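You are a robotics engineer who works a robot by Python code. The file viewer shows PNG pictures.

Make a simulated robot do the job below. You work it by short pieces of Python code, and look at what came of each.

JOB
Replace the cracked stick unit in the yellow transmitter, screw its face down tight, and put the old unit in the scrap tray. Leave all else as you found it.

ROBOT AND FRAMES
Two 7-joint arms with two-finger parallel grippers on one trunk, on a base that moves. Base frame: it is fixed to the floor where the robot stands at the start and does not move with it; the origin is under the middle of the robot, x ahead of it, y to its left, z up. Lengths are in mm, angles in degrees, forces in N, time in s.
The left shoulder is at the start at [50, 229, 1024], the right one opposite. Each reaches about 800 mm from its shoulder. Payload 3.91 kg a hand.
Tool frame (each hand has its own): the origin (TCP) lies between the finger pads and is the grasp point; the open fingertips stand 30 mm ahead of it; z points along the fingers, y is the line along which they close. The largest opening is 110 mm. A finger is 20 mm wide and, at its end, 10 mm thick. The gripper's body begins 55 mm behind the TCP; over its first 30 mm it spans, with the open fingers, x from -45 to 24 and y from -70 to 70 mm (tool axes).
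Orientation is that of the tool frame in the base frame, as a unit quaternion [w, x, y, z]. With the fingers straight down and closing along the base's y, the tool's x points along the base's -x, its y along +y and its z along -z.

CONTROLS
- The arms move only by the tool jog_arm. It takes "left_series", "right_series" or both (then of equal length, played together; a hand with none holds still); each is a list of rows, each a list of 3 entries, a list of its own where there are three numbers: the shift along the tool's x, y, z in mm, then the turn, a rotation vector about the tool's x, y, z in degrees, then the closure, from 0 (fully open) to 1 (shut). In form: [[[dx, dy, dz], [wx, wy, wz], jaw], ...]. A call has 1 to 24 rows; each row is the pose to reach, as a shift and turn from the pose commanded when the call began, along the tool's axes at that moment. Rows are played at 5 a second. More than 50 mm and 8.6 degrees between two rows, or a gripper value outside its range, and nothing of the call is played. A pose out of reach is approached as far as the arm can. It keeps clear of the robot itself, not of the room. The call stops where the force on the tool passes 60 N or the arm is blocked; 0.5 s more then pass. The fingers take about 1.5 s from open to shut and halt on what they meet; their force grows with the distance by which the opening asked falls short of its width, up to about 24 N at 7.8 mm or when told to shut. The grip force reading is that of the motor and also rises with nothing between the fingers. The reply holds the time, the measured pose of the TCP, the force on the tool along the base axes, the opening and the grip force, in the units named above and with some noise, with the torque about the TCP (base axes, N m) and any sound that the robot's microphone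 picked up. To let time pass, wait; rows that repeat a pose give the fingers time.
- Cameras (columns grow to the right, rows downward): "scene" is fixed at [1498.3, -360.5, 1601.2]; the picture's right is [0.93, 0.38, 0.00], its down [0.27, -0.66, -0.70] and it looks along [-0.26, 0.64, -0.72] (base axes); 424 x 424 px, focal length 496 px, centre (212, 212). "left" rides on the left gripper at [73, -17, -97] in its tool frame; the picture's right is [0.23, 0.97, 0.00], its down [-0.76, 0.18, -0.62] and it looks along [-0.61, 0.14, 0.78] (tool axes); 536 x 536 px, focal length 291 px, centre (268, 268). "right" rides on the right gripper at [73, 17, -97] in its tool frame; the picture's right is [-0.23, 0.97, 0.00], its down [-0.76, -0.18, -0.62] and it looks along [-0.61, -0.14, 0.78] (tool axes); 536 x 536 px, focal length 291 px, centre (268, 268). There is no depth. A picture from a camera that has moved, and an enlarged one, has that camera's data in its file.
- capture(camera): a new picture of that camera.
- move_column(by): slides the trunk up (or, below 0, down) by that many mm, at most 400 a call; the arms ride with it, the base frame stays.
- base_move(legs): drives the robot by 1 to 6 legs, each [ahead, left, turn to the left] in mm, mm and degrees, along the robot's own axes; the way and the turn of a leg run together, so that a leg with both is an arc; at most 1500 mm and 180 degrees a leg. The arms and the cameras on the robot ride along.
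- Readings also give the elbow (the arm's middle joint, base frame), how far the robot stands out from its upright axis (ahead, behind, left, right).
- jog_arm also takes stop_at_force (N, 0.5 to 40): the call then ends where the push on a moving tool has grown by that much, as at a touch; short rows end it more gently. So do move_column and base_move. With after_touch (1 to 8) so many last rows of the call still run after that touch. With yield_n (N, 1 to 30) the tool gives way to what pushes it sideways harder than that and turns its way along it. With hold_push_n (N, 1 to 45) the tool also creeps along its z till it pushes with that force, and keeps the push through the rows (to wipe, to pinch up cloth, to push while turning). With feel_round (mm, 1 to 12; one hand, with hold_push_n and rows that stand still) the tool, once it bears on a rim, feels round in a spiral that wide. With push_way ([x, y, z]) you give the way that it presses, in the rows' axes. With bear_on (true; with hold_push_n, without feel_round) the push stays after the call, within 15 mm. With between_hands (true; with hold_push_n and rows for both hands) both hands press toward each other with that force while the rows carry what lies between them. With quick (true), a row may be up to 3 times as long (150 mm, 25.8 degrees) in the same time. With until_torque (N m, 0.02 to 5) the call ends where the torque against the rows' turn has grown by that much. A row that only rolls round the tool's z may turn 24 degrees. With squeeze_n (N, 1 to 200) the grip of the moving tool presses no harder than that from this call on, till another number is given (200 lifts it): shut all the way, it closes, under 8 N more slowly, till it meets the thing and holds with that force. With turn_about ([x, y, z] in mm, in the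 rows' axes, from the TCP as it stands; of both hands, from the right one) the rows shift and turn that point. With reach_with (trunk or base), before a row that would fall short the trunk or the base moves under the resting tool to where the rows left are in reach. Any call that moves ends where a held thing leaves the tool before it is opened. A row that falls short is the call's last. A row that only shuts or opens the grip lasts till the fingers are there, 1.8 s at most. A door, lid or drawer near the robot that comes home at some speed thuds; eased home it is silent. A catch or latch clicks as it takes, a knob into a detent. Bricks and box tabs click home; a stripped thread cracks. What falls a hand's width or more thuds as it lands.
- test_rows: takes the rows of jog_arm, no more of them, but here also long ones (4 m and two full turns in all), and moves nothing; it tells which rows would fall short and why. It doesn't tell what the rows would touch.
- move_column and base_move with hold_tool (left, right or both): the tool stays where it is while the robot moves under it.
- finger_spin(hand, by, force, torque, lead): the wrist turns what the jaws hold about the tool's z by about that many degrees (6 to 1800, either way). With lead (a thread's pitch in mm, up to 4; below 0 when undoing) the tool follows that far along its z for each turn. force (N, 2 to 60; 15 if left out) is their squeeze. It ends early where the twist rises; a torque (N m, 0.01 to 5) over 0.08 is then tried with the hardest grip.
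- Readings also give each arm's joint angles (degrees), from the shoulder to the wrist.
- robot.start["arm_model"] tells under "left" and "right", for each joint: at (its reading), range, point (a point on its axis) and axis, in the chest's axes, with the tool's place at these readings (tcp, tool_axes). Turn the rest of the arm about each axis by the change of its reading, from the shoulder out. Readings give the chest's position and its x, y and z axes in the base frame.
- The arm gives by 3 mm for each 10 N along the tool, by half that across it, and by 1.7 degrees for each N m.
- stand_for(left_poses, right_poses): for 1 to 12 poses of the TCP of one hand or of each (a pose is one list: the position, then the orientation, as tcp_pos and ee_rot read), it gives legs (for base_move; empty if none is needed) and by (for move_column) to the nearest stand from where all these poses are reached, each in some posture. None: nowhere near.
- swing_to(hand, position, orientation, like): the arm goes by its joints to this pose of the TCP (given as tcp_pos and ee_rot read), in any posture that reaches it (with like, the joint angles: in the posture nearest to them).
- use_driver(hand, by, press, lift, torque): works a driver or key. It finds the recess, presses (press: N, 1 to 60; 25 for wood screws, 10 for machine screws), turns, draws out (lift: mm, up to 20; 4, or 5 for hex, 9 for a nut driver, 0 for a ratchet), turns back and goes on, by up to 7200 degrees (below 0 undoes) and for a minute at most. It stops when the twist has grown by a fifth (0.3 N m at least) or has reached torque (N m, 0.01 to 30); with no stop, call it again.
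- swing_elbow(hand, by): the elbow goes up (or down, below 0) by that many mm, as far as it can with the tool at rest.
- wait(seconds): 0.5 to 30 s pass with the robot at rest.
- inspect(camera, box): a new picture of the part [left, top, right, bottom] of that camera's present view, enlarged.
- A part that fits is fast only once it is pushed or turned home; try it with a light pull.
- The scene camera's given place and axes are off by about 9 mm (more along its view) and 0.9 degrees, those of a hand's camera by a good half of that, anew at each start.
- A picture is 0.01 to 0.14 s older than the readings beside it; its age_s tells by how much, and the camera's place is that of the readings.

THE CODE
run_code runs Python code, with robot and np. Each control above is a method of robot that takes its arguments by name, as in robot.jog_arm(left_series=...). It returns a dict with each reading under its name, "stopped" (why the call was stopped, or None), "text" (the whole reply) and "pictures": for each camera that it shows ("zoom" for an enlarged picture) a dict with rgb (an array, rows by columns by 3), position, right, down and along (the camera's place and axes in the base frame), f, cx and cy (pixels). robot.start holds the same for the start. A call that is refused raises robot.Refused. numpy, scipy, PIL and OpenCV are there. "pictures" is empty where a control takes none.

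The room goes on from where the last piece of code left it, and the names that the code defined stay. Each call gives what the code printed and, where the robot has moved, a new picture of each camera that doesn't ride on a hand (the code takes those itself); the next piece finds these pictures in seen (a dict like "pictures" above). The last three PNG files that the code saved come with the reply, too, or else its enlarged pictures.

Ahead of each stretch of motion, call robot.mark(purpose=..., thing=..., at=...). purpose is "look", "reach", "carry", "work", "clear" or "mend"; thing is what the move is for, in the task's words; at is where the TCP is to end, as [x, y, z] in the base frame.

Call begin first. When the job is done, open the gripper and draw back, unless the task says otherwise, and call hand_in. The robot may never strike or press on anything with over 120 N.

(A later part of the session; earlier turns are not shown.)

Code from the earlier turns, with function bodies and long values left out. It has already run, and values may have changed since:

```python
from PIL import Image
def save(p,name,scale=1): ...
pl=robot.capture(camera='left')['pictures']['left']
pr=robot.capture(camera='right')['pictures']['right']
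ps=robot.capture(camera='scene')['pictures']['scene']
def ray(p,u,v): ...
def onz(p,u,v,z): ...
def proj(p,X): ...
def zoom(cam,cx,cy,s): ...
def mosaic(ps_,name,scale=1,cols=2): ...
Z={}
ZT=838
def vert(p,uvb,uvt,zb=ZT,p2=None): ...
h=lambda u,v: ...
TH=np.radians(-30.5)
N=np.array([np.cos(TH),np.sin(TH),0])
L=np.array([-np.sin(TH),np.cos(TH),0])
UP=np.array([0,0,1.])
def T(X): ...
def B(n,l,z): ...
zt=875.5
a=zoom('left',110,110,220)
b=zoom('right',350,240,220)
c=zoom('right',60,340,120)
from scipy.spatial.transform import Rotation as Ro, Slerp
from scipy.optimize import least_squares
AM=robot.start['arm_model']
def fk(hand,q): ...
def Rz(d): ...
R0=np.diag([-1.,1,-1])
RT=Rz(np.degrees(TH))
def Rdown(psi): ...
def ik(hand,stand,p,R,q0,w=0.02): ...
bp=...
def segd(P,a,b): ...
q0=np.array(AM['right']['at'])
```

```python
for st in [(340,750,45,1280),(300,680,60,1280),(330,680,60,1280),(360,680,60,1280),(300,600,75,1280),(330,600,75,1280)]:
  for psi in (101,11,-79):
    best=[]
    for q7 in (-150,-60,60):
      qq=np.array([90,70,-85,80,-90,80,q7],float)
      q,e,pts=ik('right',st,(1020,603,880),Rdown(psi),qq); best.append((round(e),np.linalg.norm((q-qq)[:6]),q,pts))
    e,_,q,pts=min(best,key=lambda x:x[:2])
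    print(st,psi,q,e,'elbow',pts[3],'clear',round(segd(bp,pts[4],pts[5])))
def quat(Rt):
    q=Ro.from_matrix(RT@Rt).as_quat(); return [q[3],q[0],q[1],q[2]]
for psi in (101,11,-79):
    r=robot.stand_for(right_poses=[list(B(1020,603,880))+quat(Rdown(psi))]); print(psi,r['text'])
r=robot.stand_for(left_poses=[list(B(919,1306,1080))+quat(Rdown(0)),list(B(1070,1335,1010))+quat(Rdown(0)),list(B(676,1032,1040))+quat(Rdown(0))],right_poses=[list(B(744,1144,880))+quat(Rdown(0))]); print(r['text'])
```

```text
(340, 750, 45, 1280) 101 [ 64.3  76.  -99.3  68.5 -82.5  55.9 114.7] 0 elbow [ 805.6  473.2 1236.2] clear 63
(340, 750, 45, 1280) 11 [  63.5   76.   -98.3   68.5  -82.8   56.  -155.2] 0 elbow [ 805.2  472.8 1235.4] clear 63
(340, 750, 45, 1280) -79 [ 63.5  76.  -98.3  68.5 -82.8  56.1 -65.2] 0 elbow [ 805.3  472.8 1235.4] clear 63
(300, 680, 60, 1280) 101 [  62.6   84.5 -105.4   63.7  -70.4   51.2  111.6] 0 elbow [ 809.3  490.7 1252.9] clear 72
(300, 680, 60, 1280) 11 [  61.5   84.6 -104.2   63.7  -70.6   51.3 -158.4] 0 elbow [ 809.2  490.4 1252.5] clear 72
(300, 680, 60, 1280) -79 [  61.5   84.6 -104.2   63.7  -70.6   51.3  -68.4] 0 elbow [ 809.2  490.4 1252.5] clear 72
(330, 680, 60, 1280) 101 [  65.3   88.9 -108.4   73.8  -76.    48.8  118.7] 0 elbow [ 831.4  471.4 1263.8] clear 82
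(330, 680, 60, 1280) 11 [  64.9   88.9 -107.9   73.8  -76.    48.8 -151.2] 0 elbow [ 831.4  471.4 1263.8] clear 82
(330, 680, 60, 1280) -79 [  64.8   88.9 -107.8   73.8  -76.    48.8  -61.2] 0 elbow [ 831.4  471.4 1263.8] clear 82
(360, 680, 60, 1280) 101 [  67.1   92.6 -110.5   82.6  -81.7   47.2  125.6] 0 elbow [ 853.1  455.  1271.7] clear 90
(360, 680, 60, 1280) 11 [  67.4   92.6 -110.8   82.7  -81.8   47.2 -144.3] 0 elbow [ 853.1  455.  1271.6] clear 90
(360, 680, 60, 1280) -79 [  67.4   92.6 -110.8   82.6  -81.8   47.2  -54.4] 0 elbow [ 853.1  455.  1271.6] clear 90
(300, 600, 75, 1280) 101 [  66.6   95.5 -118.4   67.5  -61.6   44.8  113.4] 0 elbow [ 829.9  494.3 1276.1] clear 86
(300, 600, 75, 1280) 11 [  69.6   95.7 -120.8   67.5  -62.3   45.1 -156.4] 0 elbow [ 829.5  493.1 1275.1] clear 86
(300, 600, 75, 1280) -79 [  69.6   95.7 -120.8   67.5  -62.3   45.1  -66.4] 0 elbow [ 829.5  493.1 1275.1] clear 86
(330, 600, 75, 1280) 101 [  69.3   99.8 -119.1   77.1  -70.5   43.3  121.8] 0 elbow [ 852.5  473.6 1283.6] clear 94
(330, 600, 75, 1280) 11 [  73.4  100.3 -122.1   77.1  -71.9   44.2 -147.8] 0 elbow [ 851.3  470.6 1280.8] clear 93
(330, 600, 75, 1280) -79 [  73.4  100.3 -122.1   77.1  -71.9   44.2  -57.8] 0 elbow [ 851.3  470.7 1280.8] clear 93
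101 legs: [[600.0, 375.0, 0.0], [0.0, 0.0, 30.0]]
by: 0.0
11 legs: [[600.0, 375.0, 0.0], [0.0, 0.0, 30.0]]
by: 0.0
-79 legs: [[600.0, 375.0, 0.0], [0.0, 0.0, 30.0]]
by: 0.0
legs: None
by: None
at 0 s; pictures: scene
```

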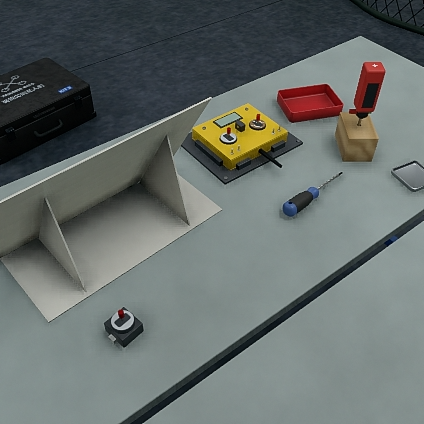

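```python
S={}
def upd(r,show=True):
    S.update({k:v for k,v in r.items() if k not in('pictures',)})
    if show: st()
    return r
def Rq(q): return Ro.from_quat([q[1],q[2],q[3],q[0]]).as_matrix()
def pose(hand): return T(S[hand+'_tcp_pos']), RT.T@Rq(S[hand+'_ee_rot'])
def yaw(R): return np.degrees(np.arctan2(-R[1,0],-R[0,0]))
def stand():
    x,y,hd=S['robot x, y, heading']; c=T(S['chest position']); return np.array([c[0],c[1],hd-np.degrees(TH),c[2]])
def st():
    print('t',S['time_s'],'stopped',S['stopped'],'stand',stand())
    for hd in('left','right'):
        p,R=pose(hd); print(' ',hd,p,'psi %.1f'%yaw(R),'tilt',np.degrees(R[:2,2]),'F',RT.T@np.array(S[hd+'_force']),'gap',S[hd+'_finger_gap'],S[hd+'_gripper_force'],'q',np.round(S[hd+'_joint angles']).astype(int).tolist(),'elb',np.round(T(S[hd+'_elbow'])))
    known=set(robot.start.keys())
    for ln in S['text'].split('\n'):
        if ln.split(':')[0] not in known: print('  >>',ln)
robot.mark(purpose='reach',thing='new stick unit',at=[float(x) for x in B(1020,603,880)])
upd(robot.move_column(by=250))
a=robot.capture(camera='left')['pictures']['left']
g=B(240,620,0)
upd(robot.base_move(legs=[[float(g[0]),float(g[1]),0]]))
print(S['stands out'],S['trunk travel left (down, up)'])
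b=robot.capture(camera='right')['pictures']['right']; c=robot.capture(camera='left')['pictures']['left']
mosaic([a,c],'a.png'); save(b,'b.png',1.6)
```

```text
t 3.8 stopped None stand [   0.4   -0.    30.5 1273.5]
  left [   1.8  476.5 1257.4] psi 30.5 tilt [0. 0.] F [-0.6  0.4 -0.1] gap 110.0 0.1 q [41, 123, -20, 125, 124, -96, 20] elb [-285.  406. 1408.]
  right [ 415.    37.6 1252.1] psi 30.5 tilt [0.1 0.1] F [-0.6  0.4 -0.4] gap 109.9 0.0 q [96, 44, -64, 113, -73, 115, -106] elb [ 464. -228. 1307.]
t 8.1 stopped None stand [ 242.5  623.9   31.  1273.4]
  left [ 241.1 1098.9 1259.1] psi 30.8 tilt [0. 0.] F [ 0.4 -0.5 -0.2] gap 110.0 0.0 q [41, 123, -20, 125, 125, -96, 20] elb [ -46. 1027. 1408.]
  right [ 656.8  664.  1252.1] psi 30.8 tilt [0. 0.] F [-0.4 -1.4 -0.3] gap 109.9 0.0 q [96, 44, -64, 113, -73, 115, -106] elb [ 708.  399. 1307.]
[421.0, 295.0, 564.0, 500.0] [-494.0, 9.0]
at 8 s; pictures: scene, a.png, b.png
```

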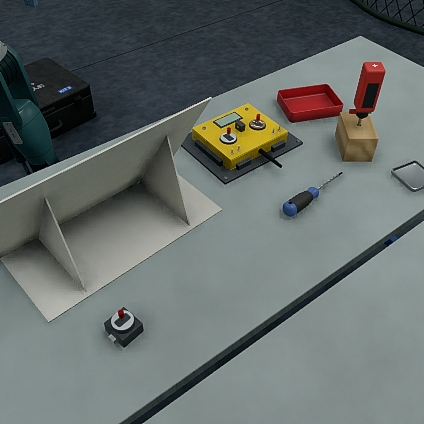

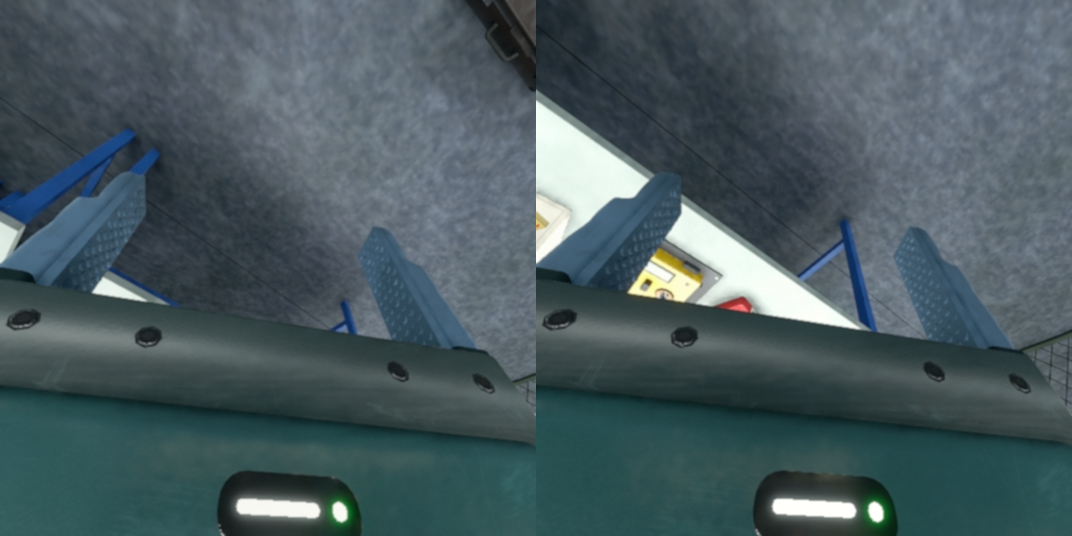

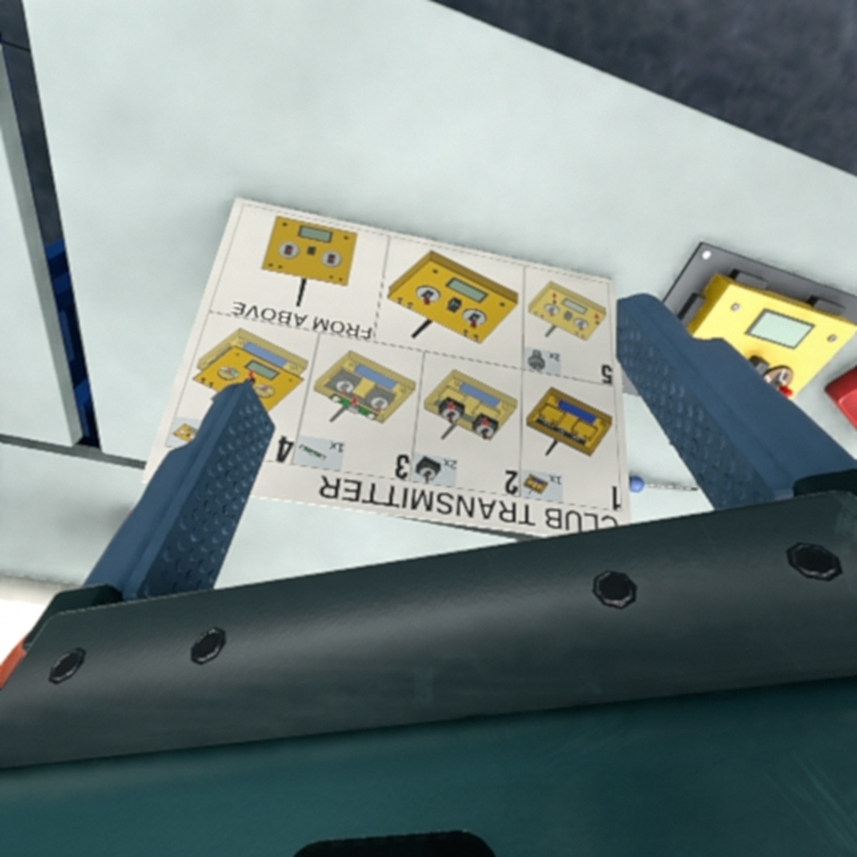

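```python
PR1=b; PL1=c
def rot(p): q=dict(p); q['rgb']=np.asarray(p['rgb'])[::-1,::-1].copy(); return q
pan=[zoom('right',x/1.6,y/1.6,90) for x,y in [(568,440),(470,420),(360,400),(245,385),(565,325),(453,295),(308,260)]]
mosaic([rot(p) for p in pan[:2]],'a.png',1.4); mosaic([rot(p) for p in pan[2:4]],'b.png',1.4); mosaic([rot(p) for p in pan[4:]],'c.png',1,3)
```

```text
at 8 s; pictures: a.png, b.png, c.png
```

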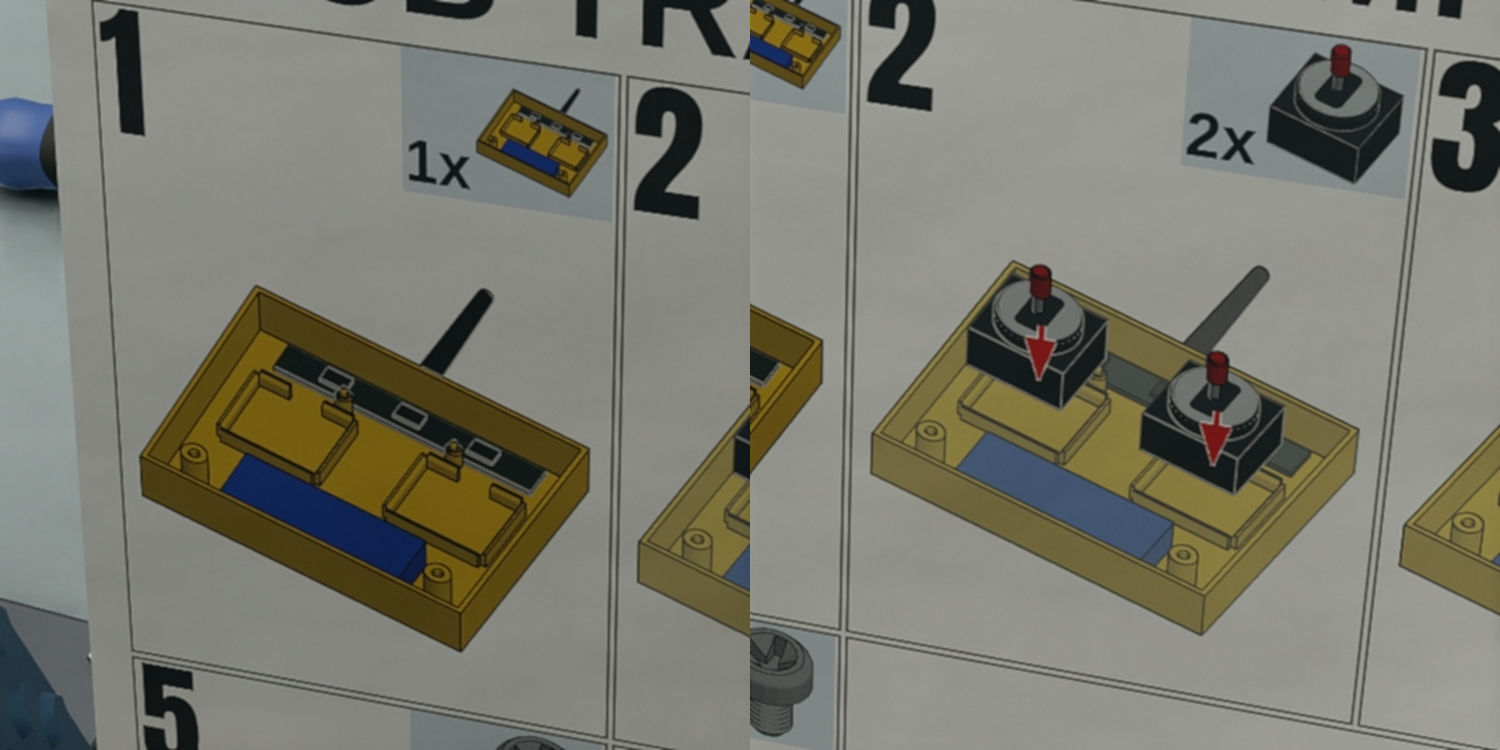

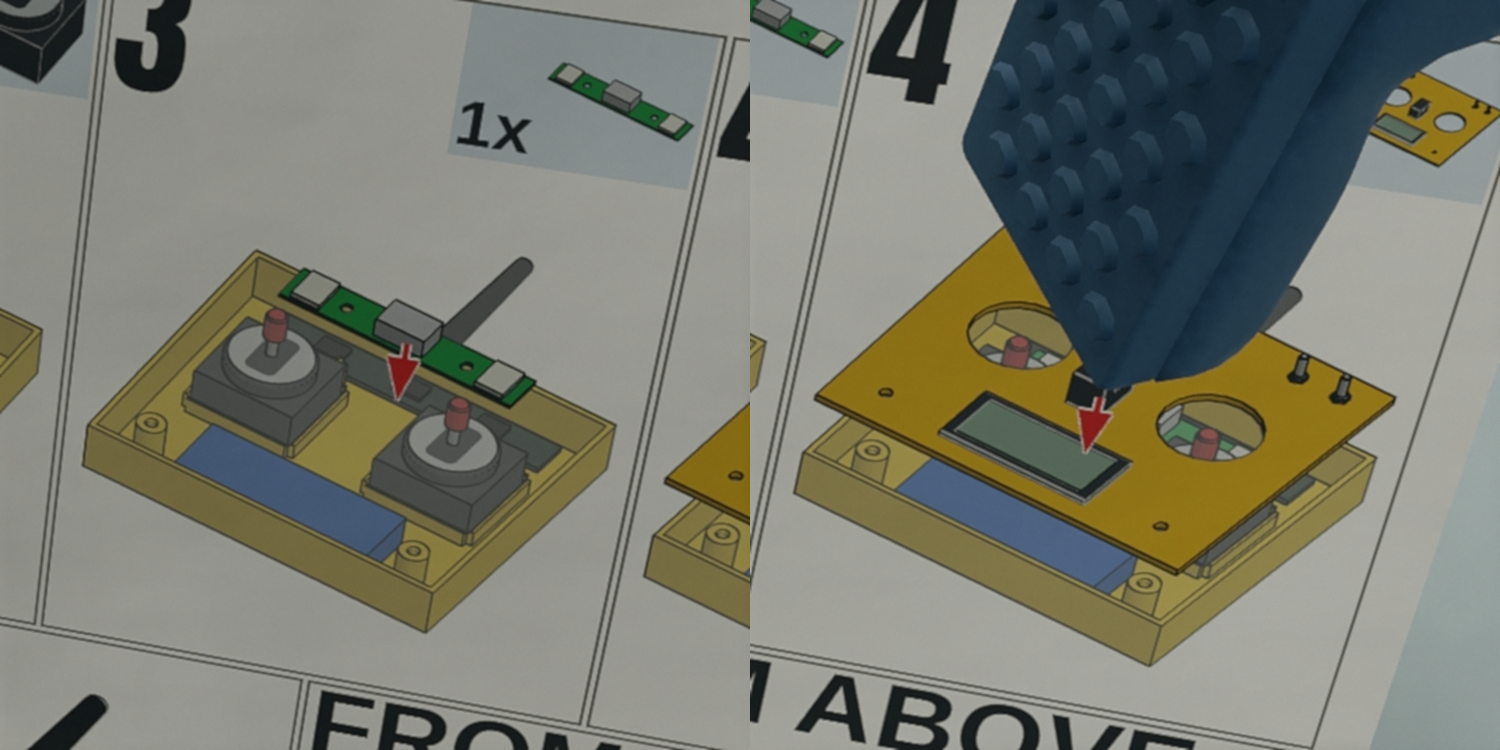

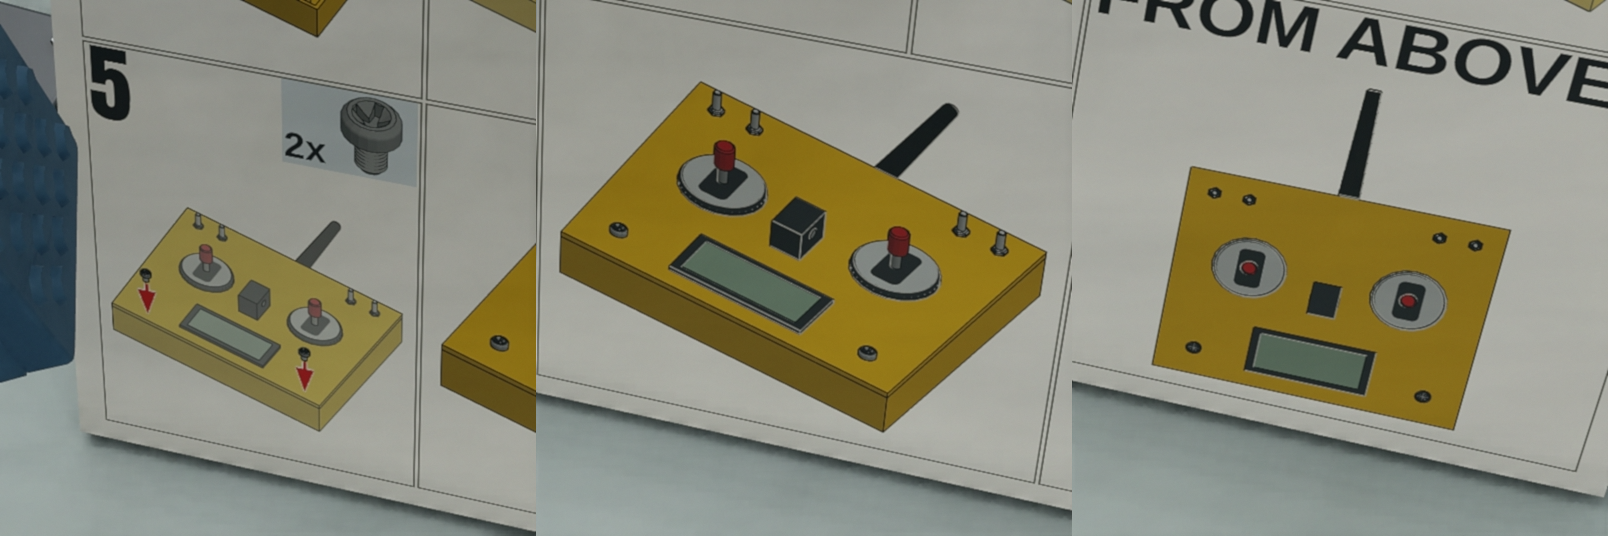

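```python
def tri(*obs):
    A=np.zeros((3,3));b_=np.zeros(3); rs=[]
    for p,u,v in obs:
        o,d=ray(p,u,v); M=np.eye(3)-np.outer(d,d); A+=M; b_+=M@o; rs.append((o,M))
    X=np.linalg.solve(A,b_)
    return T(X),np.array([np.linalg.norm(M@(X-o)) for o,M in rs])
print('screw',tri((PR1,735/1.6,307/1.6),(Z['txL'],*h(293,272))))
print('screw2',tri((PR1,831/1.6,335/1.6),(Z['txR'],*h(239,162))))
print('board bottom',T(onz(PR1,237/1.6,198/1.6,ZT)),T(onz(PR1,612/1.6,279/1.6,ZT)),'edge',T(onz(PR1,430/1.6,0,ZT)),T(onz(PR1,536,176/1.6,ZT)))
for z in (1060,1080,1100,1120): print(z,T(onz(PR1,143/1.6,483/1.6,z)),T(onz(PR1,530/1.6,537/1.6,z)),T(onz(Z['part'],*h(675,44),z)),T(onz(Z['part2'],*h(0,100),z)))
a=zoom('scene',50,105,140); save(a,'a.png',1.5)
b=zoom('right',480,200,110); save(rot(b),'b.png',1.5)
```

```text
screw (array([ 683.3, 1021.6,  882.7]), array([6., 6.]))
screw2 (array([ 679.3, 1157.9,  875.9]), array([8.7, 8.7]))
board bottom [749.8 490.1 838. ] [706.7 895.2 838. ] edge [550.  630.1 838. ] [ 542.5 1069.1  838. ]
1060 [ 940.6  490.7 1060. ] [ 904.1  847.4 1060. ] [ 804.3  956.7 1060. ] [ 837.9  518.9 1060. ]
1080 [ 916.  501. 1080.] [ 882.   833.1 1080. ] [ 829.1  937.9 1080. ] [ 861.4  516.4 1080. ]
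1100 [ 891.5  511.4 1100. ] [ 860.   818.8 1100. ] [ 853.8  919.2 1100. ] [ 884.9  513.8 1100. ]
1120 [ 866.9  521.7 1120. ] [ 838.   804.5 1120. ] [ 878.6  900.5 1120. ] [ 908.4  511.3 1120. ]
at 8 s; pictures: a.png, b.png
```

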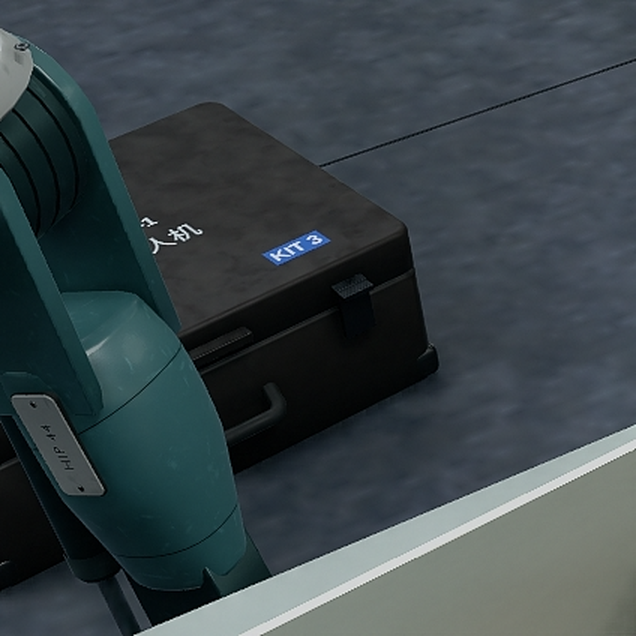

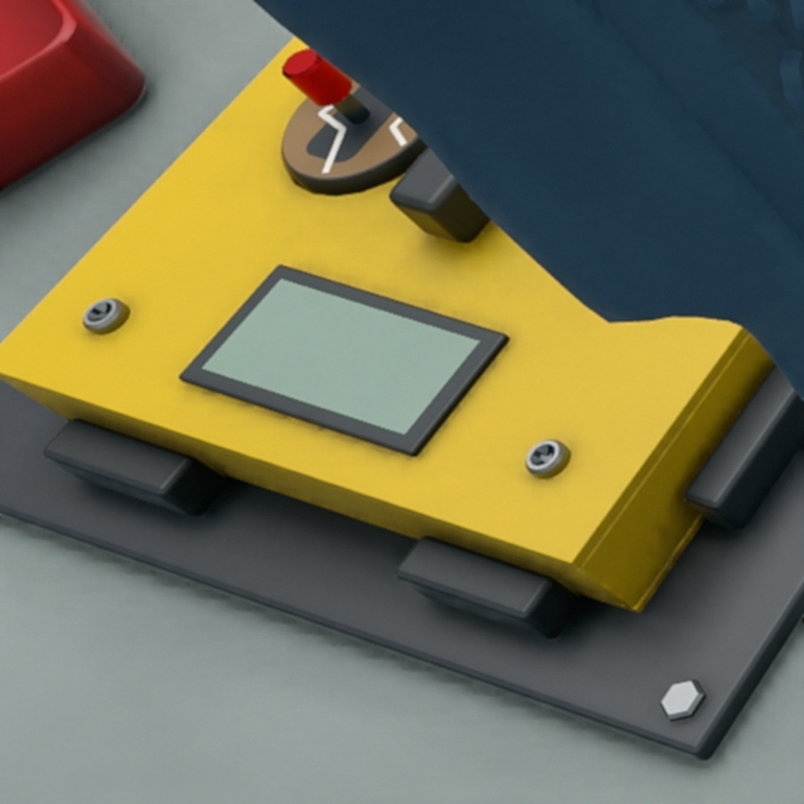

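```python
upd(robot.base_move(legs=[[79,-48,34]]))
JAW={'left':0.,'right':0.}
def jw(gap): return float(np.clip(1-gap/110.,0,1))
def path(hand,wps,v=40,w=8.0,n=None,blend=40,start=None):
    """wps: list of (p,R,gap) in table frame (None keeps). Returns poses of a rounded, eased path."""
    p0,R0_=start or pose(hand); P=[p0];Rs=[R0_];J=[JAW[hand]]
    for p,R,g in wps:
        P.append(P[-1] if p is None else np.array(p,float)); Rs.append(Rs[-1] if R is None else R); J.append(J[-1] if g is None else jw(g))
    P=np.array(P); rot=Ro.from_matrix(np.array(Rs))
    cost=[max(np.linalg.norm(P[i+1]-P[i])/v,np.degrees((rot[i+1]*rot[i].inv()).magnitude())/w,abs(J[i+1]-J[i])*5,0.05) for i in range(len(P)-1)]
    s=np.r_[0,np.cumsum(cost)]; sl=Slerp(s,rot)
    lin=lambda t:np.array([np.interp(t,s,P[:,k]) for k in range(3)])
    def pos(t):
        for i in range(1,len(P)-1):
            a=cost[i-1]*min(0.5,blend/max(np.linalg.norm(P[i]-P[i-1]),1e-6)); b=cost[i]*min(0.5,blend/max(np.linalg.norm(P[i+1]-P[i]),1e-6))
            if s[i]-a<t<s[i]+b:
                u=(t-s[i]+a)/a/2 if t<s[i] else 0.5+(t-s[i])/b/2
                return (1-u)**2*lin(s[i]-a)+2*u*(1-u)*P[i]+u*u*lin(s[i]+b)
        return lin(t)
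    k=n or max(1,int(np.ceil(s[-1]))+(1 if s[-1]>0.3 else 0))
    while True:
        wt=np.ones(k)
        if k>=3: wt[0]=wt[-1]=0.5
        ts=np.minimum(np.cumsum(wt)/wt.sum()*s[-1],s[-1])
        out=[(pos(t),sl(t).as_matrix(),float(np.interp(t,s,J))) for t in ts]
        pp=[(p0,R0_,0)]+out
        if all(np.linalg.norm(pp[i+1][0]-pp[i][0])<49 and np.degrees(Ro.from_matrix(pp[i+1][1]@pp[i][1].T).magnitude())<8.45 for i in range(k)): return out
        k+=1
def torows(ref,poses):
    p0,R=ref
    return [[[round(float(x),2) for x in R.T@(p-p0)],[round(float(x),3) for x in np.degrees(Ro.from_matrix(R.T@Rr).as_rotvec())],round(j,4)] for p,Rr,j in poses]
def play(ps_,show=True,**kw):
    k=len(next(iter(ps_.values()))); ref={hd:pose(hd) for hd in ps_}; i=0
    nch=int(np.ceil(k/24)); sz=int(np.ceil(k/nch))
    while i<k:
        args={hd+'_series':torows(ref[hd],p[i:i+sz]) for hd,p in ps_.items()}
        r=upd(robot.jog_arm(**args,**kw),False)
        for hd,p in ps_.items(): e=p[i:i+sz][-1]; ref[hd]=e[:2]; JAW[hd]=e[2]
        if r['stopped']: break
        i+=sz
    if show: st()
    return r
def go(hand,wps,v=40,w=8.0,blend=40,show=True,**kw): return play({hand:path(hand,wps,v,w,blend=blend)},show,**kw)
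def go2(lw,rw,v=40,w=8.0,blend=40,**kw):
    k=max(len(path('left',lw,v,w,blend=blend)),len(path('right',rw,v,w,blend=blend)))
    while True:
        a=path('left',lw,v,w,k,blend); b=path('right',rw,v,w,k,blend)
        if len(a)==len(b): return play({'left':a,'right':b},**kw)
        k=max(len(a),len(b))
def test(hand,wps):
    p=path(hand,wps); stp=int(np.ceil(len(p)/23)); p=p[::-1][::stp][::-1]
    print(robot.test_rows(**{hand+'_series':torows(pose(hand),p)})['text'])
def mark(purpose,thing,p): robot.mark(purpose=purpose,thing=thing,at=[round(float(x),1) for x in B(*p)])
test('right',[((1020,603,1180),Rdown(-79),70),((1020,603,880),None,None)])
```

```text
t 10.2 stopped None stand [ 329.   648.9   64.5 1274.9]
  left [  63.3 1044.  1258.1] psi 64.7 tilt [-0.1  0.1] F [ 0.3  0.4 -1.6] gap 110.0 0.0 q [41, 123, -20, 125, 125, -96, 20] elb [-136.  821. 1407.]
  right [ 651.7  912.3 1251.3] psi 64.7 tilt [0. 0.] F [-0.2  0.3 -0.4] gap 109.9 0.1 q [96, 44, -64, 113, -73, 115, -106] elb [ 837.  723. 1308.]
every row is in reach
at 10 s; pictures: scene
```

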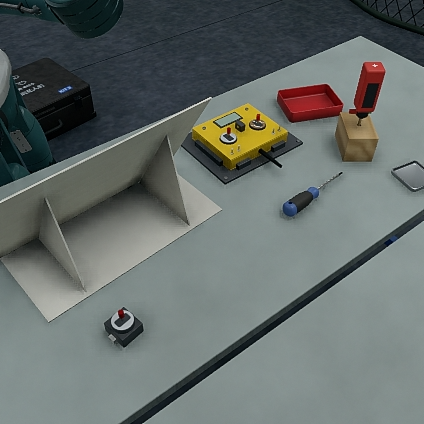

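```python
import time,pickle
def hires(cam,k=3,box=None):
    W=424 if cam=='scene' else 536
    l,t,s=box or (0,0,W); s=s//k
    tiles=[[robot.inspect(camera=cam,box=[l+i*s,t+j*s,l+(i+1)*s,t+(j+1)*s])['pictures']['zoom'] for i in range(k)] for j in range(k)]
    base=np.asarray(robot.capture(camera=cam)['pictures'][cam]['rgb']).astype(float)
    p=dict(tiles[0][0]); rows=[]
    for j in range(k):
        row=[]
        for i in range(k):
            a=np.asarray(tiles[j][i]['rgb']).astype(float); m=base[t+j*s:t+(j+1)*s,l+i*s:l+(i+1)*s].mean()
            row.append(np.clip(a*m/a.mean(),0,255).astype(np.uint8))
        rows.append(np.hstack(row))
    p['rgb']=np.vstack(rows); p['cam']=cam
    return p
t0=time.time()
V={}
V['r2']=hires('right',4); print(time.time()-t0,{k:v for k,v in V['r2'].items() if k!='rgb'})
save(V['r2'],'a.png',0.55)
V['s0']=hires('scene',6); print(time.time()-t0,{k:v for k,v in V['s0'].items() if k!='rgb'})
mark('reach','new stick unit',(1020,603,880))
go('right',[((900,740,1215),Rdown(-25),None),((1020,603,1160),Rdown(-79),None)])
save(robot.capture(camera='right')['pictures']['right'],'b.png')
```

```text
13.766632318496704 {'position': array([ 953.4,  429.3, 1349.9]), 'right': array([-0.4,  0.9,  0. ]), 'down': array([0.7, 0.3, 0.6]), 'along': array([ 0.6,  0.2, -0.8]), 'f': 1162.2, 'cx': 1072.0, 'cy': 1072.0, 'age_s': 0.018, 'cam': 'right'}
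36.69669270515442 {'position': array([1498.3, -360.5, 1601.2]), 'right': array([0.9, 0.4, 0. ]), 'down': array([ 0.3, -0.7, -0.7]), 'along': array([-0.3,  0.6, -0.7]), 'f': 3002.2, 'cx': 1284.1, 'cy': 1284.1, 'age_s': 0.074, 'cam': 'scene'}
t 14.5 stopped None stand [ 329.2  648.9   64.5 1273.5]
  left [  63.1 1043.9 1258. ] psi 64.7 tilt [-0.1  0.1] F [ 0.4  0.3 -0.2] gap 110.0 0.1 q [41, 123, -20, 125, 125, -96, 20] elb [-136.  821. 1407.]
  right [1019.6  604.  1160.2] psi -78.9 tilt [ 0.1 -0. ] F [-0.1  0.1 -1.1] gap 109.9 0.1 q [87, 106, -74, 88, -90, 103, -55] elb [ 801.  406. 1284.]
  >> right joints allow a turn about the tool's z of: [220.0, -110.0]
at 14 s; pictures: scene, a.png, b.png
```

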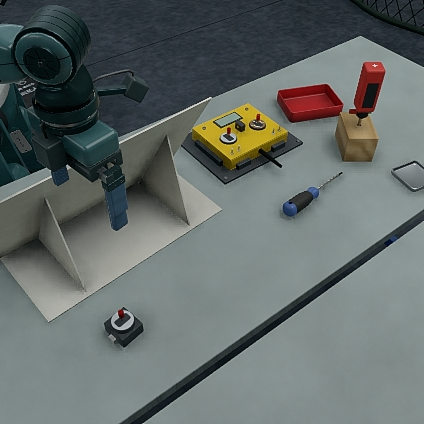

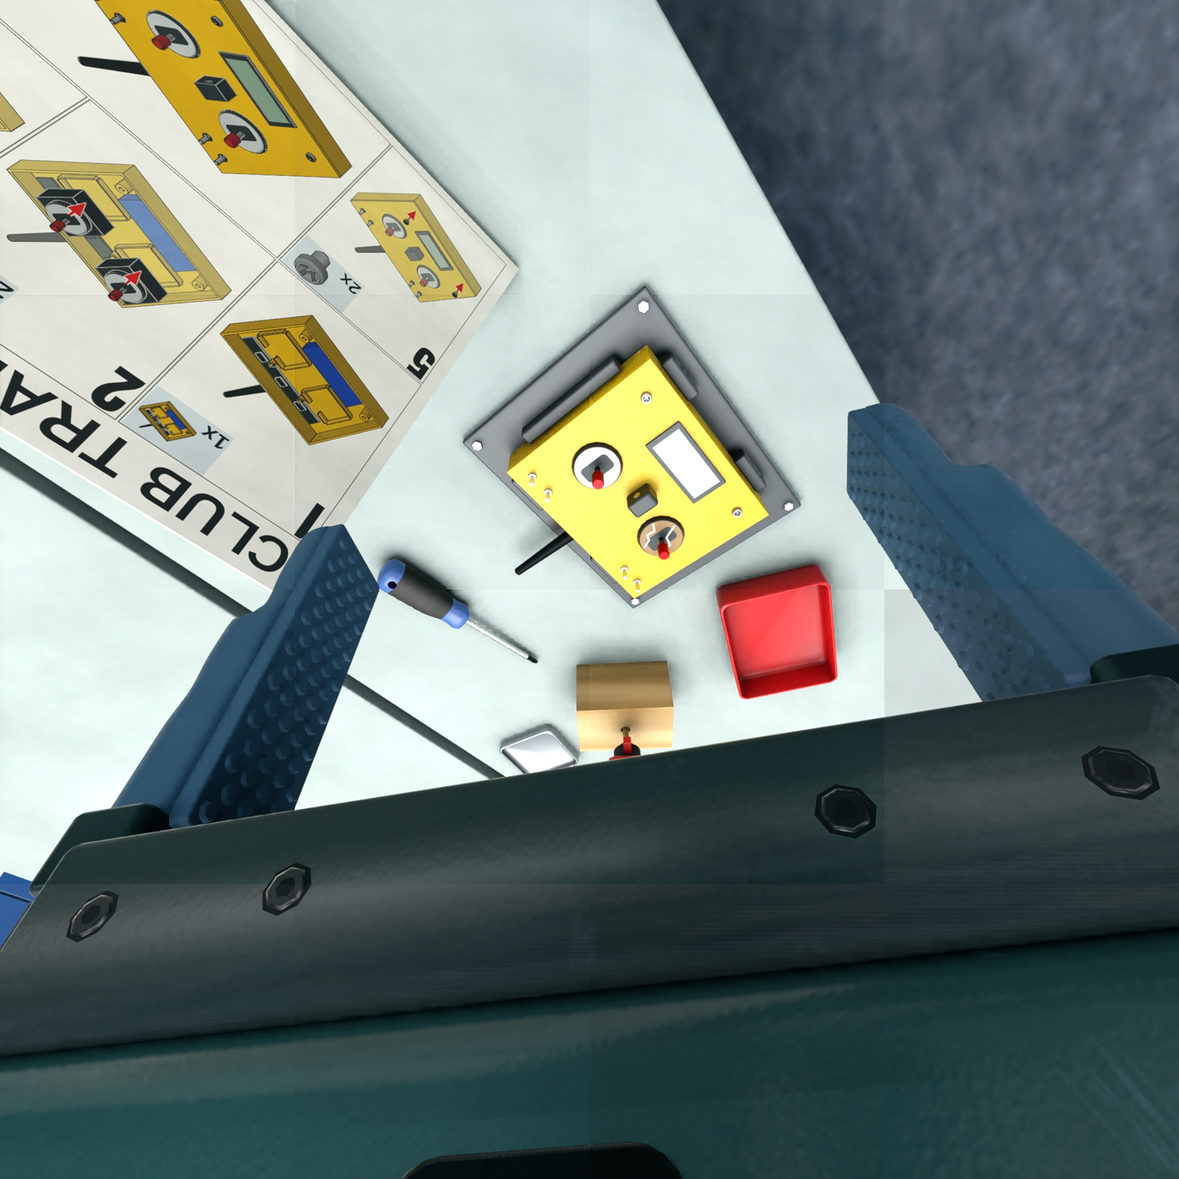

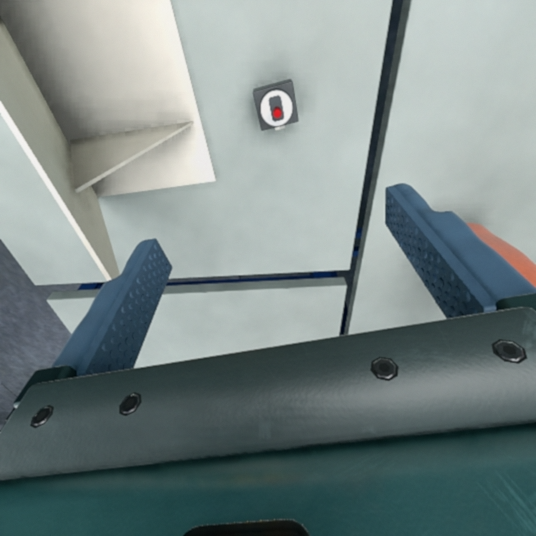

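```python
from PIL import ImageDraw
np.set_printoptions(precision=1,suppress=True,linewidth=200)
CAMT={'right':(np.array([73,17,-97.]),None),'left':(np.array([73,-17,-97.]),None)}
for hd in ('left','right'):
    acc=[];accR=[]
    for i in range(3):
        r=robot.capture(camera=hd); p=r['pictures'][hd]
        if i==0: print([k for k in r.keys()], r['text'][:300])
        src=r if hd+'_tcp_pos' in r else S
        Rt=Rq(src[hd+'_ee_rot']); acc.append(Rt.T@(p['position']-np.array(src[hd+'_tcp_pos']))); accR.append(Rt.T@np.array([p['right'],p['down'],p['along']]).T)
        print(p['position'],np.round(p['along'],4).tolist(),src[hd+'_tcp_pos'],src[hd+'_ee_rot'])
    print(np.array(acc),np.round(np.mean(accR,0),4).tolist())
def crop(p,u,v,s,out=600,step=None,pts=None):
    """crop of picture p around (u,v), size s px, with labelled ticks in the picture's own pixels"""
    l=int(u-s/2);t=int(v-s/2); k=out/s
    im=Image.fromarray(np.asarray(p['rgb']).astype(np.uint8)).crop((l,t,l+s,t+s)).resize((out,out),Image.BICUBIC)
    d=ImageDraw.Draw(im); step=step or (10 if s<=120 else 20 if s<=260 else 50)
    for x in range((l//step+1)*step,l+s,step): d.line([((x-l)*k,0),((x-l)*k,8)],fill=(0,255,255)); d.text(((x-l)*k-10,9),str(x),fill=(0,255,255))
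    for y in range((t//step+1)*step,t+s,step): d.line([(0,(y-t)*k),(8,(y-t)*k)],fill=(0,255,255)); d.text((10,(y-t)*k-5),str(y),fill=(0,255,255))
    for q in (pts if pts is not None else []):
        x,y=(q[0]-l)*k,(q[1]-t)*k; d.line([(x-5,y),(x+5,y)],fill=(255,0,255)); d.line([(x,y-5),(x,y+5)],fill=(255,0,255))
    return im
def sheet(ims,name,cols=2):
    w,h_=ims[0].size; M=Image.new('RGB',(w*cols,h_*((len(ims)+cols-1)//cols)))
    for i,im in enumerate(ims): M.paste(im,((i%cols)*w,(i//cols)*h_))
    M.save(name)
POSE={}
V['r3u']=zoom('right',276,104,90); V['r3b']=zoom('right',160,160,134); POSE['r3']=pose('right')
V['r3fa']=zoom('right',155,260,90); V['r3fb']=zoom('right',400,205,90)
V['s3fa']=zoom('scene',118,210,70); V['s3fb']=zoom('scene',62,170,70)
save(V['r3u'],'a.png',2); mosaic([V['r3fa'],V['r3fb']],'b.png',1); mosaic([V['s3fa'],V['s3fb']],'c.png',1.5)
```

```text
['stopped', 'text', 'taken', 'pictures'] taken
[ 533.8  811.4 1355.7] [0.4226, 0.4597, -0.7811] [584.2, 867.4, 1258.0] [0.0, -0.294, 0.956, 0.001]
[ 533.8  811.4 1355.7] [0.4226, 0.4597, -0.7811] [584.2, 867.4, 1258.0] [0.0, -0.294, 0.956, 0.001]
[ 533.8  811.4 1355.7] [0.4226, 0.4597, -0.7811] [584.2, 867.4, 1258.0] [0.0, -0.294, 0.956, 0.001]
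[[ 73.1 -17.8 -97.8]
 [ 73.1 -17.8 -97.8]
 [ 73.1 -17.8 -97.8]] [[0.2283, -0.7608, -0.6074], [0.9736, 0.1792, 0.1413], [0.0014, -0.6237, 0.7817]]
['stopped', 'text', 'taken', 'pictures'] taken
[1224.    66.1 1256.6] [-0.3337, -0.5268, -0.7817] [1185.1, 2.9, 1160.2] [0.001, 0.816, 0.578, 0.0]
[1224.    66.1 1256.6] [-0.3337, -0.5268, -0.7817] [1185.1, 2.9, 1160.2] [0.001, 0.816, 0.578, 0.0]
[1224.    66.1 1256.6] [-0.3337, -0.5268, -0.7817] [1185.1, 2.9, 1160.2] [0.001, 0.816, 0.578, 0.0]
[[ 72.4  15.9 -96.5]
 [ 72.4  15.9 -96.5]
 [ 72.4  15.9 -96.5]] [[-0.2259, -0.762, -0.6068], [0.9741, -0.1761, -0.1413], [0.0008, -0.623, 0.7822]]
at 14 s; pictures: a.png, b.png, c.png
```

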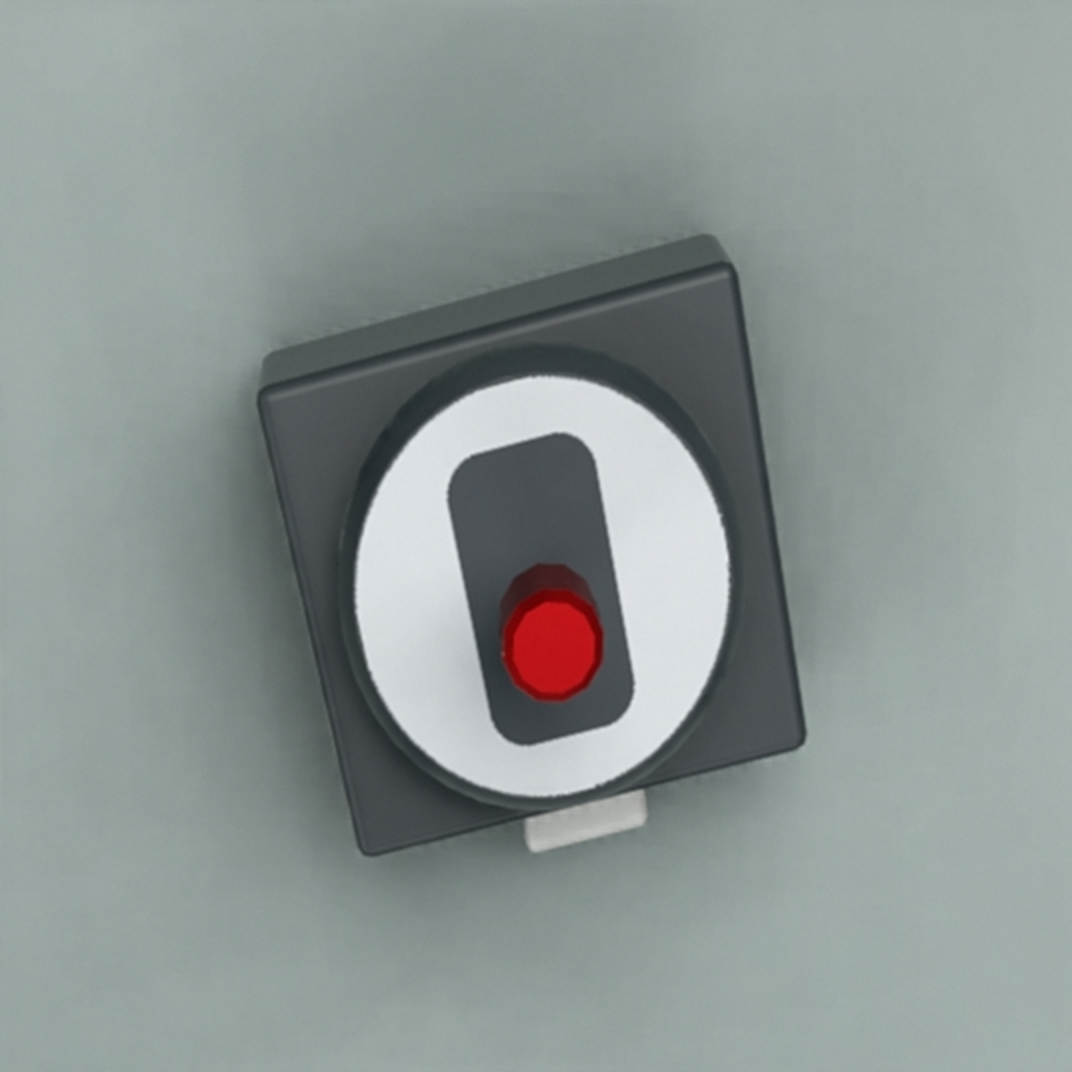

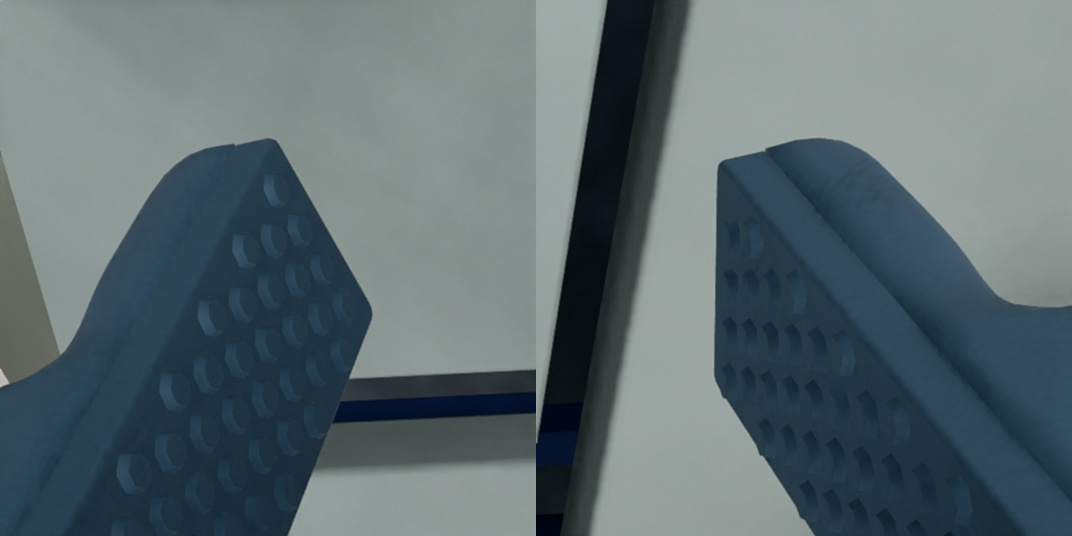

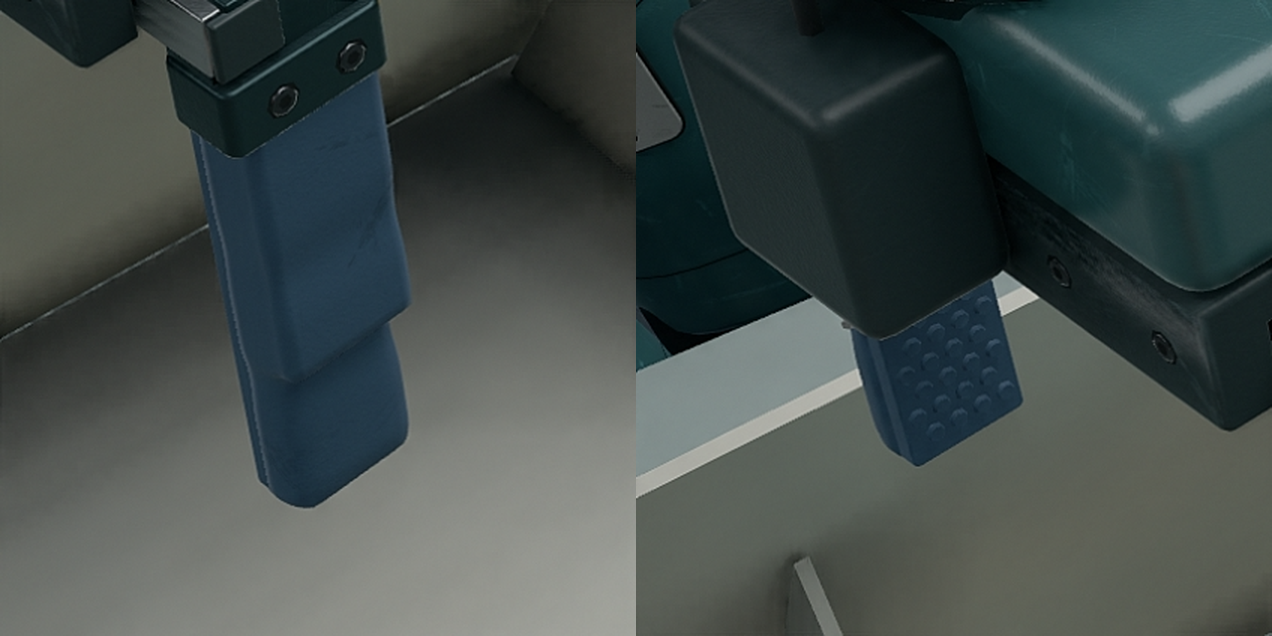

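```python
def mount(hd):
    a=np.radians(13.1)*(1 if hd=='right' else -1); s,c=0.6233,0.782; nrm=np.hypot(s,c); s/=nrm;c/=nrm
    e=np.array([np.cos(a),np.sin(a),0]); r=np.array([-np.sin(a),np.cos(a),0])
    return 75*e+np.array([0,0,-97.]), np.array([r,-c*e-s*UP,-s*e+c*UP]).T
def camname(p):
    if 'cam' in p: return p['cam']
    return 'scene' if np.linalg.norm(np.array(p['position'])-[1498.3,-360.5,1601.2])<1 else 'right'
_zoom=zoom
def zoom(cam,cx,cy,s):
    p=dict(_zoom(cam,cx,cy,s)); p['cam']=cam; return p
def cap(cam):
    p=dict(robot.capture(camera=cam)['pictures'][cam]); p['cam']=cam; return p
PL1=dict(PL1); PL1['cam']='left'
def rawcam(p):
    if '_c' not in p: p['_c']=(T(p['position']),Ro.from_matrix(RT.T@np.array([p['right'],p['down'],p['along']]).T).as_matrix())
    return p['_c']
def toolof(p):
    c,Rc=rawcam(p); m,Rm=mount(camname(p)); R=Rc@Rm.T; return c-R@m,R
CAL={k:np.zeros(7) for k in('scene','left','right')}
def cam(p,cal=None,ex=None):
    c,Rc=rawcam(p); k=(cal or CAL)[camname(p)]
    c=c+Rc@k[:3]; Rc=Rc@Ro.from_rotvec(np.radians(k[3:6])).as_matrix()
    if ex is not None: c=c+ex[:3]; Rc=Ro.from_rotvec(np.radians(ex[3:])).as_matrix()@Rc
    return c,Rc,p['f']*(1+k[6]/100)
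def pj(p,X,cal=None,ex=None):
    c,Rc,f=cam(p,cal,ex); d=(np.array(X,float)-c)@Rc
    return d[...,:2]/d[...,2:]*f+[p['cx'],p['cy']]
def rayc(p,u,v):
    c,Rc,f=cam(p); d=Rc@np.array([(u-p['cx'])/f,(v-p['cy'])/f,1]); return c,d/np.linalg.norm(d)
def oz(p,u,v,z):
    o,d=rayc(p,u,v); return o+d*(z-o[2])/d[2]
def tr(*obs):
    A=np.zeros((3,3));b_=np.zeros(3); rs=[]
    for p,u,v in obs:
        o,d=rayc(p,u,v); M=np.eye(3)-np.outer(d,d); A+=M; b_+=M@o; rs.append((o,M))
    X=np.linalg.solve(A,b_)
    return X,np.array([np.linalg.norm(M@(X-o)) for o,M in rs])
OBS=[] # (name or fixed point, picture, u, v, sigma px)
def ob(name,p,u,v,k=1,s=1.5): OBS.append((name,p,u/k,v/k,s))
PT={}
def ba(verbose=True,sp=0.3,sr=0.05):
    names=sorted({o[0] for o in OBS if isinstance(o[0],str)}); names=[n for n in names if sum(1 for o in OBS if isinstance(o[0],str) and o[0]==n)>1]
    vk=lambda p:tuple(np.round(p['position'],1))
    views=sorted({vk(o[1]) for o in OBS if camname(o[1])!='scene' and isinstance(o[0],str)})
    X0=[tr(*[(o[1],o[2],o[3]) for o in OBS if isinstance(o[0],str) and o[0]==n])[0] for n in names]
    x0=np.r_[CAL['scene'],CAL['left'],CAL['right'],np.zeros(6*len(views)),np.ravel(X0)]
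    pri=np.r_[[7,7,12,.7,.7,.7,.15],[4,4,6,.4,.4,.4,.15],[4,4,6,.4,.4,.4,.15],([sp]*3+[sr]*3)*len(views)]
    use=[o for o in OBS if not isinstance(o[0],str) or o[0] in names]
    grp={}
    for i,o in enumerate(use): grp.setdefault((id(o[1]),isinstance(o[0],str)),[]).append(i)
    UV=np.array([o[2:4] for o in use]); SG=np.array([o[4] for o in use])[:,None]
    def f(x):
        cal={'scene':x[:7],'left':x[7:14],'right':x[14:21]}; E=x[21:len(pri)].reshape(-1,6); X=x[len(pri):].reshape(-1,3); r=np.zeros((len(use),2))
        for (_,isn),ii in grp.items():
            p=use[ii[0]][1]
            P=np.array([X[names.index(use[i][0])] if isn else use[i][0] for i in ii])
            r[ii]=pj(p,P,cal,E[views.index(vk(p))] if isn and camname(p)!='scene' else None)
        return np.r_[((r-UV)/SG).ravel(),x[:len(pri)]/pri]
    s=least_squares(f,x0,loss='soft_l1',f_scale=2); x=s.x
    CAL.update({'scene':x[:7],'left':x[7:14],'right':x[14:21]}); PT.update(zip(names,x[len(pri):].reshape(-1,3)))
    sd=np.sqrt(np.diag(np.linalg.inv(s.jac.T@s.jac)))
    if verbose:
        for i,k in enumerate(CAL): print(k,np.round(CAL[k],2).tolist(),'sd',np.round(sd[7*i:7*i+7],2).tolist())
        res=s.fun[:2*len(use)].reshape(-1,2); print('rms',res.std().round(2),'views',np.abs(x[21:len(pri)].reshape(-1,6)).max(0).round(2).tolist())
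        for o,r in zip(use,res):
            if np.linalg.norm(r)>2: print('  big',o[0],camname(o[1]),r)
        if verbose>1:
            for n,s_ in zip(names,sd[len(pri):].reshape(-1,3)): print(' ',n,PT[n],s_)
def tp(p,x): t,R=toolof(p); return t+R@np.array(x,float)
a=V['r3fa']
print(toolof(a)[0],pose('right')[0])
ob(tp(a,(10,-55,30)),a,274,137,s=4); ob(tp(a,(-10,-55,30)),a,373,313,s=4); ob(tp(a,(10,55,30)),V['r3fb'],182,161,s=4); ob(tp(a,(-10,55,30)),V['r3fb'],179,380,s=4)
ob(tp(a,(-10,-55,30)),V['s3fb'],918-636,467,1.5,3); ob(tp(a,(10,-55,30)),V['s3fb'],1024-636,402,1.5,3); ob(tp(a,(-10,55,30)),V['s3fa'],259,481,1.5,3)
for nme,s_,r_ in [('u_red',(372,227),(553,646)),('u_c1',(396,573),(807,747)),('u_c2',(167,368),(361,859)),('u_c3',(411,167),(256,392)),('u_c4',(638,367),(735,262))]:
    ob(nme,Z['new'],*s_,2); ob(nme,V['r3u'],*r_,2)
for nme,p,s_,r_ in [('scrR',Z['txL'],(293,272),(646.5,398.5)),('scrL',Z['txR'],(239,162),(737.5,513)),('f_fr',Z['txL'],(617,666),(507.5,472)),('f_nr',Z['txL'],(148,283),(649,353)),('f_nl',Z['txR'],(256,100),(767.5,513)),('f_fl',Z['txR'],(739,441),(639,600)),
   ('redR',Z['txL'],(593,282),(598.5,483)),('redL',Z['txR'],(382,238),(664,554.5)),('hole',Z['drv'],(412,401),(625.5,731)),('b1',Z['drv'],(291,565),(577,711)),('b2',Z['drv'],(184,244),(674.5,707)),('boardtop',Z['part'],(675,44),(278,598))][:-1]:
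    ob(nme,p,*s_,2); ob(nme,V['r2'],*r_,0.55,2)
ob('scrR',PR1,735,307,1.6,1); ob('scrL',PR1,831,335,1.6,1)
ba(2)
```

```text
[1018.7  603.2 1159.6] [1019.6  604.  1160.2]
scene [1.85, 4.38, 3.73, -0.65, 0.5, -1.0, -0.01] sd [2.74, 3.48, 4.85, 0.31, 0.16, 0.16, 0.15]
left [0.0, -0.0, -0.0, 0.0, -0.0, -0.0, 0.0] sd [4.0, 4.0, 6.0, 0.4, 0.4, 0.4, 0.15]
right [-2.27, -2.0, 4.59, 0.22, 0.55, 0.75, 0.01] sd [0.82, 0.42, 0.48, 0.14, 0.28, 0.15, 0.15]
rms 0.61 views [0.02, 0.03, 0.04, 0.02, 0.0, 0.0]
  big f_nr right [0.6 2.5]
  big f_fl right [-0.6 -2.5]
  b1 [ 941.9 1263.5  885.4] [2.8 3.1 3. ]
  b2 [ 856.9 1325.   885.4] [2.7 3.5 3.5]
  f_fl [ 810.8 1199.1  854. ] [2.4 2.8 3.4]
  f_fr [ 815.5 1016.2  856. ] [2.  1.8 2.7]
  f_nl [ 663.6 1193.4  855.7] [2.1 2.9 4.1]
  f_nr [ 665.2 1013.   854.2] [1.7 1.9 3.4]
  hole [ 920.5 1321.8  886.2] [2.8 3.5 3.2]
  redL [ 751.  1150.7  888.2] [2.1 2.4 3.2]
  redR [ 751.9 1058.8  888. ] [1.9 1.9 2.9]
  scrL [ 683.3 1172.3  859.5] [2.  2.7 3.8]
  scrR [ 685.6 1035.9  860.1] [1.7 1.9 3.3]
  u_c1 [1061.9  591.2  844. ] [1.1 1.  4.5]
  u_c2 [1013.3  581.5  841.8] [1.3 1.  4.7]
  u_c3 [1004.9  626.1  842.1] [1.4 0.7 4.9]
  u_c4 [1053.5  635.4  843. ] [1.  0.7 4.6]
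  u_red [1033.3  608.4  879.1] [1.  0.7 3.9]
at 14 s; pictures: none, as the robot has not moved
```

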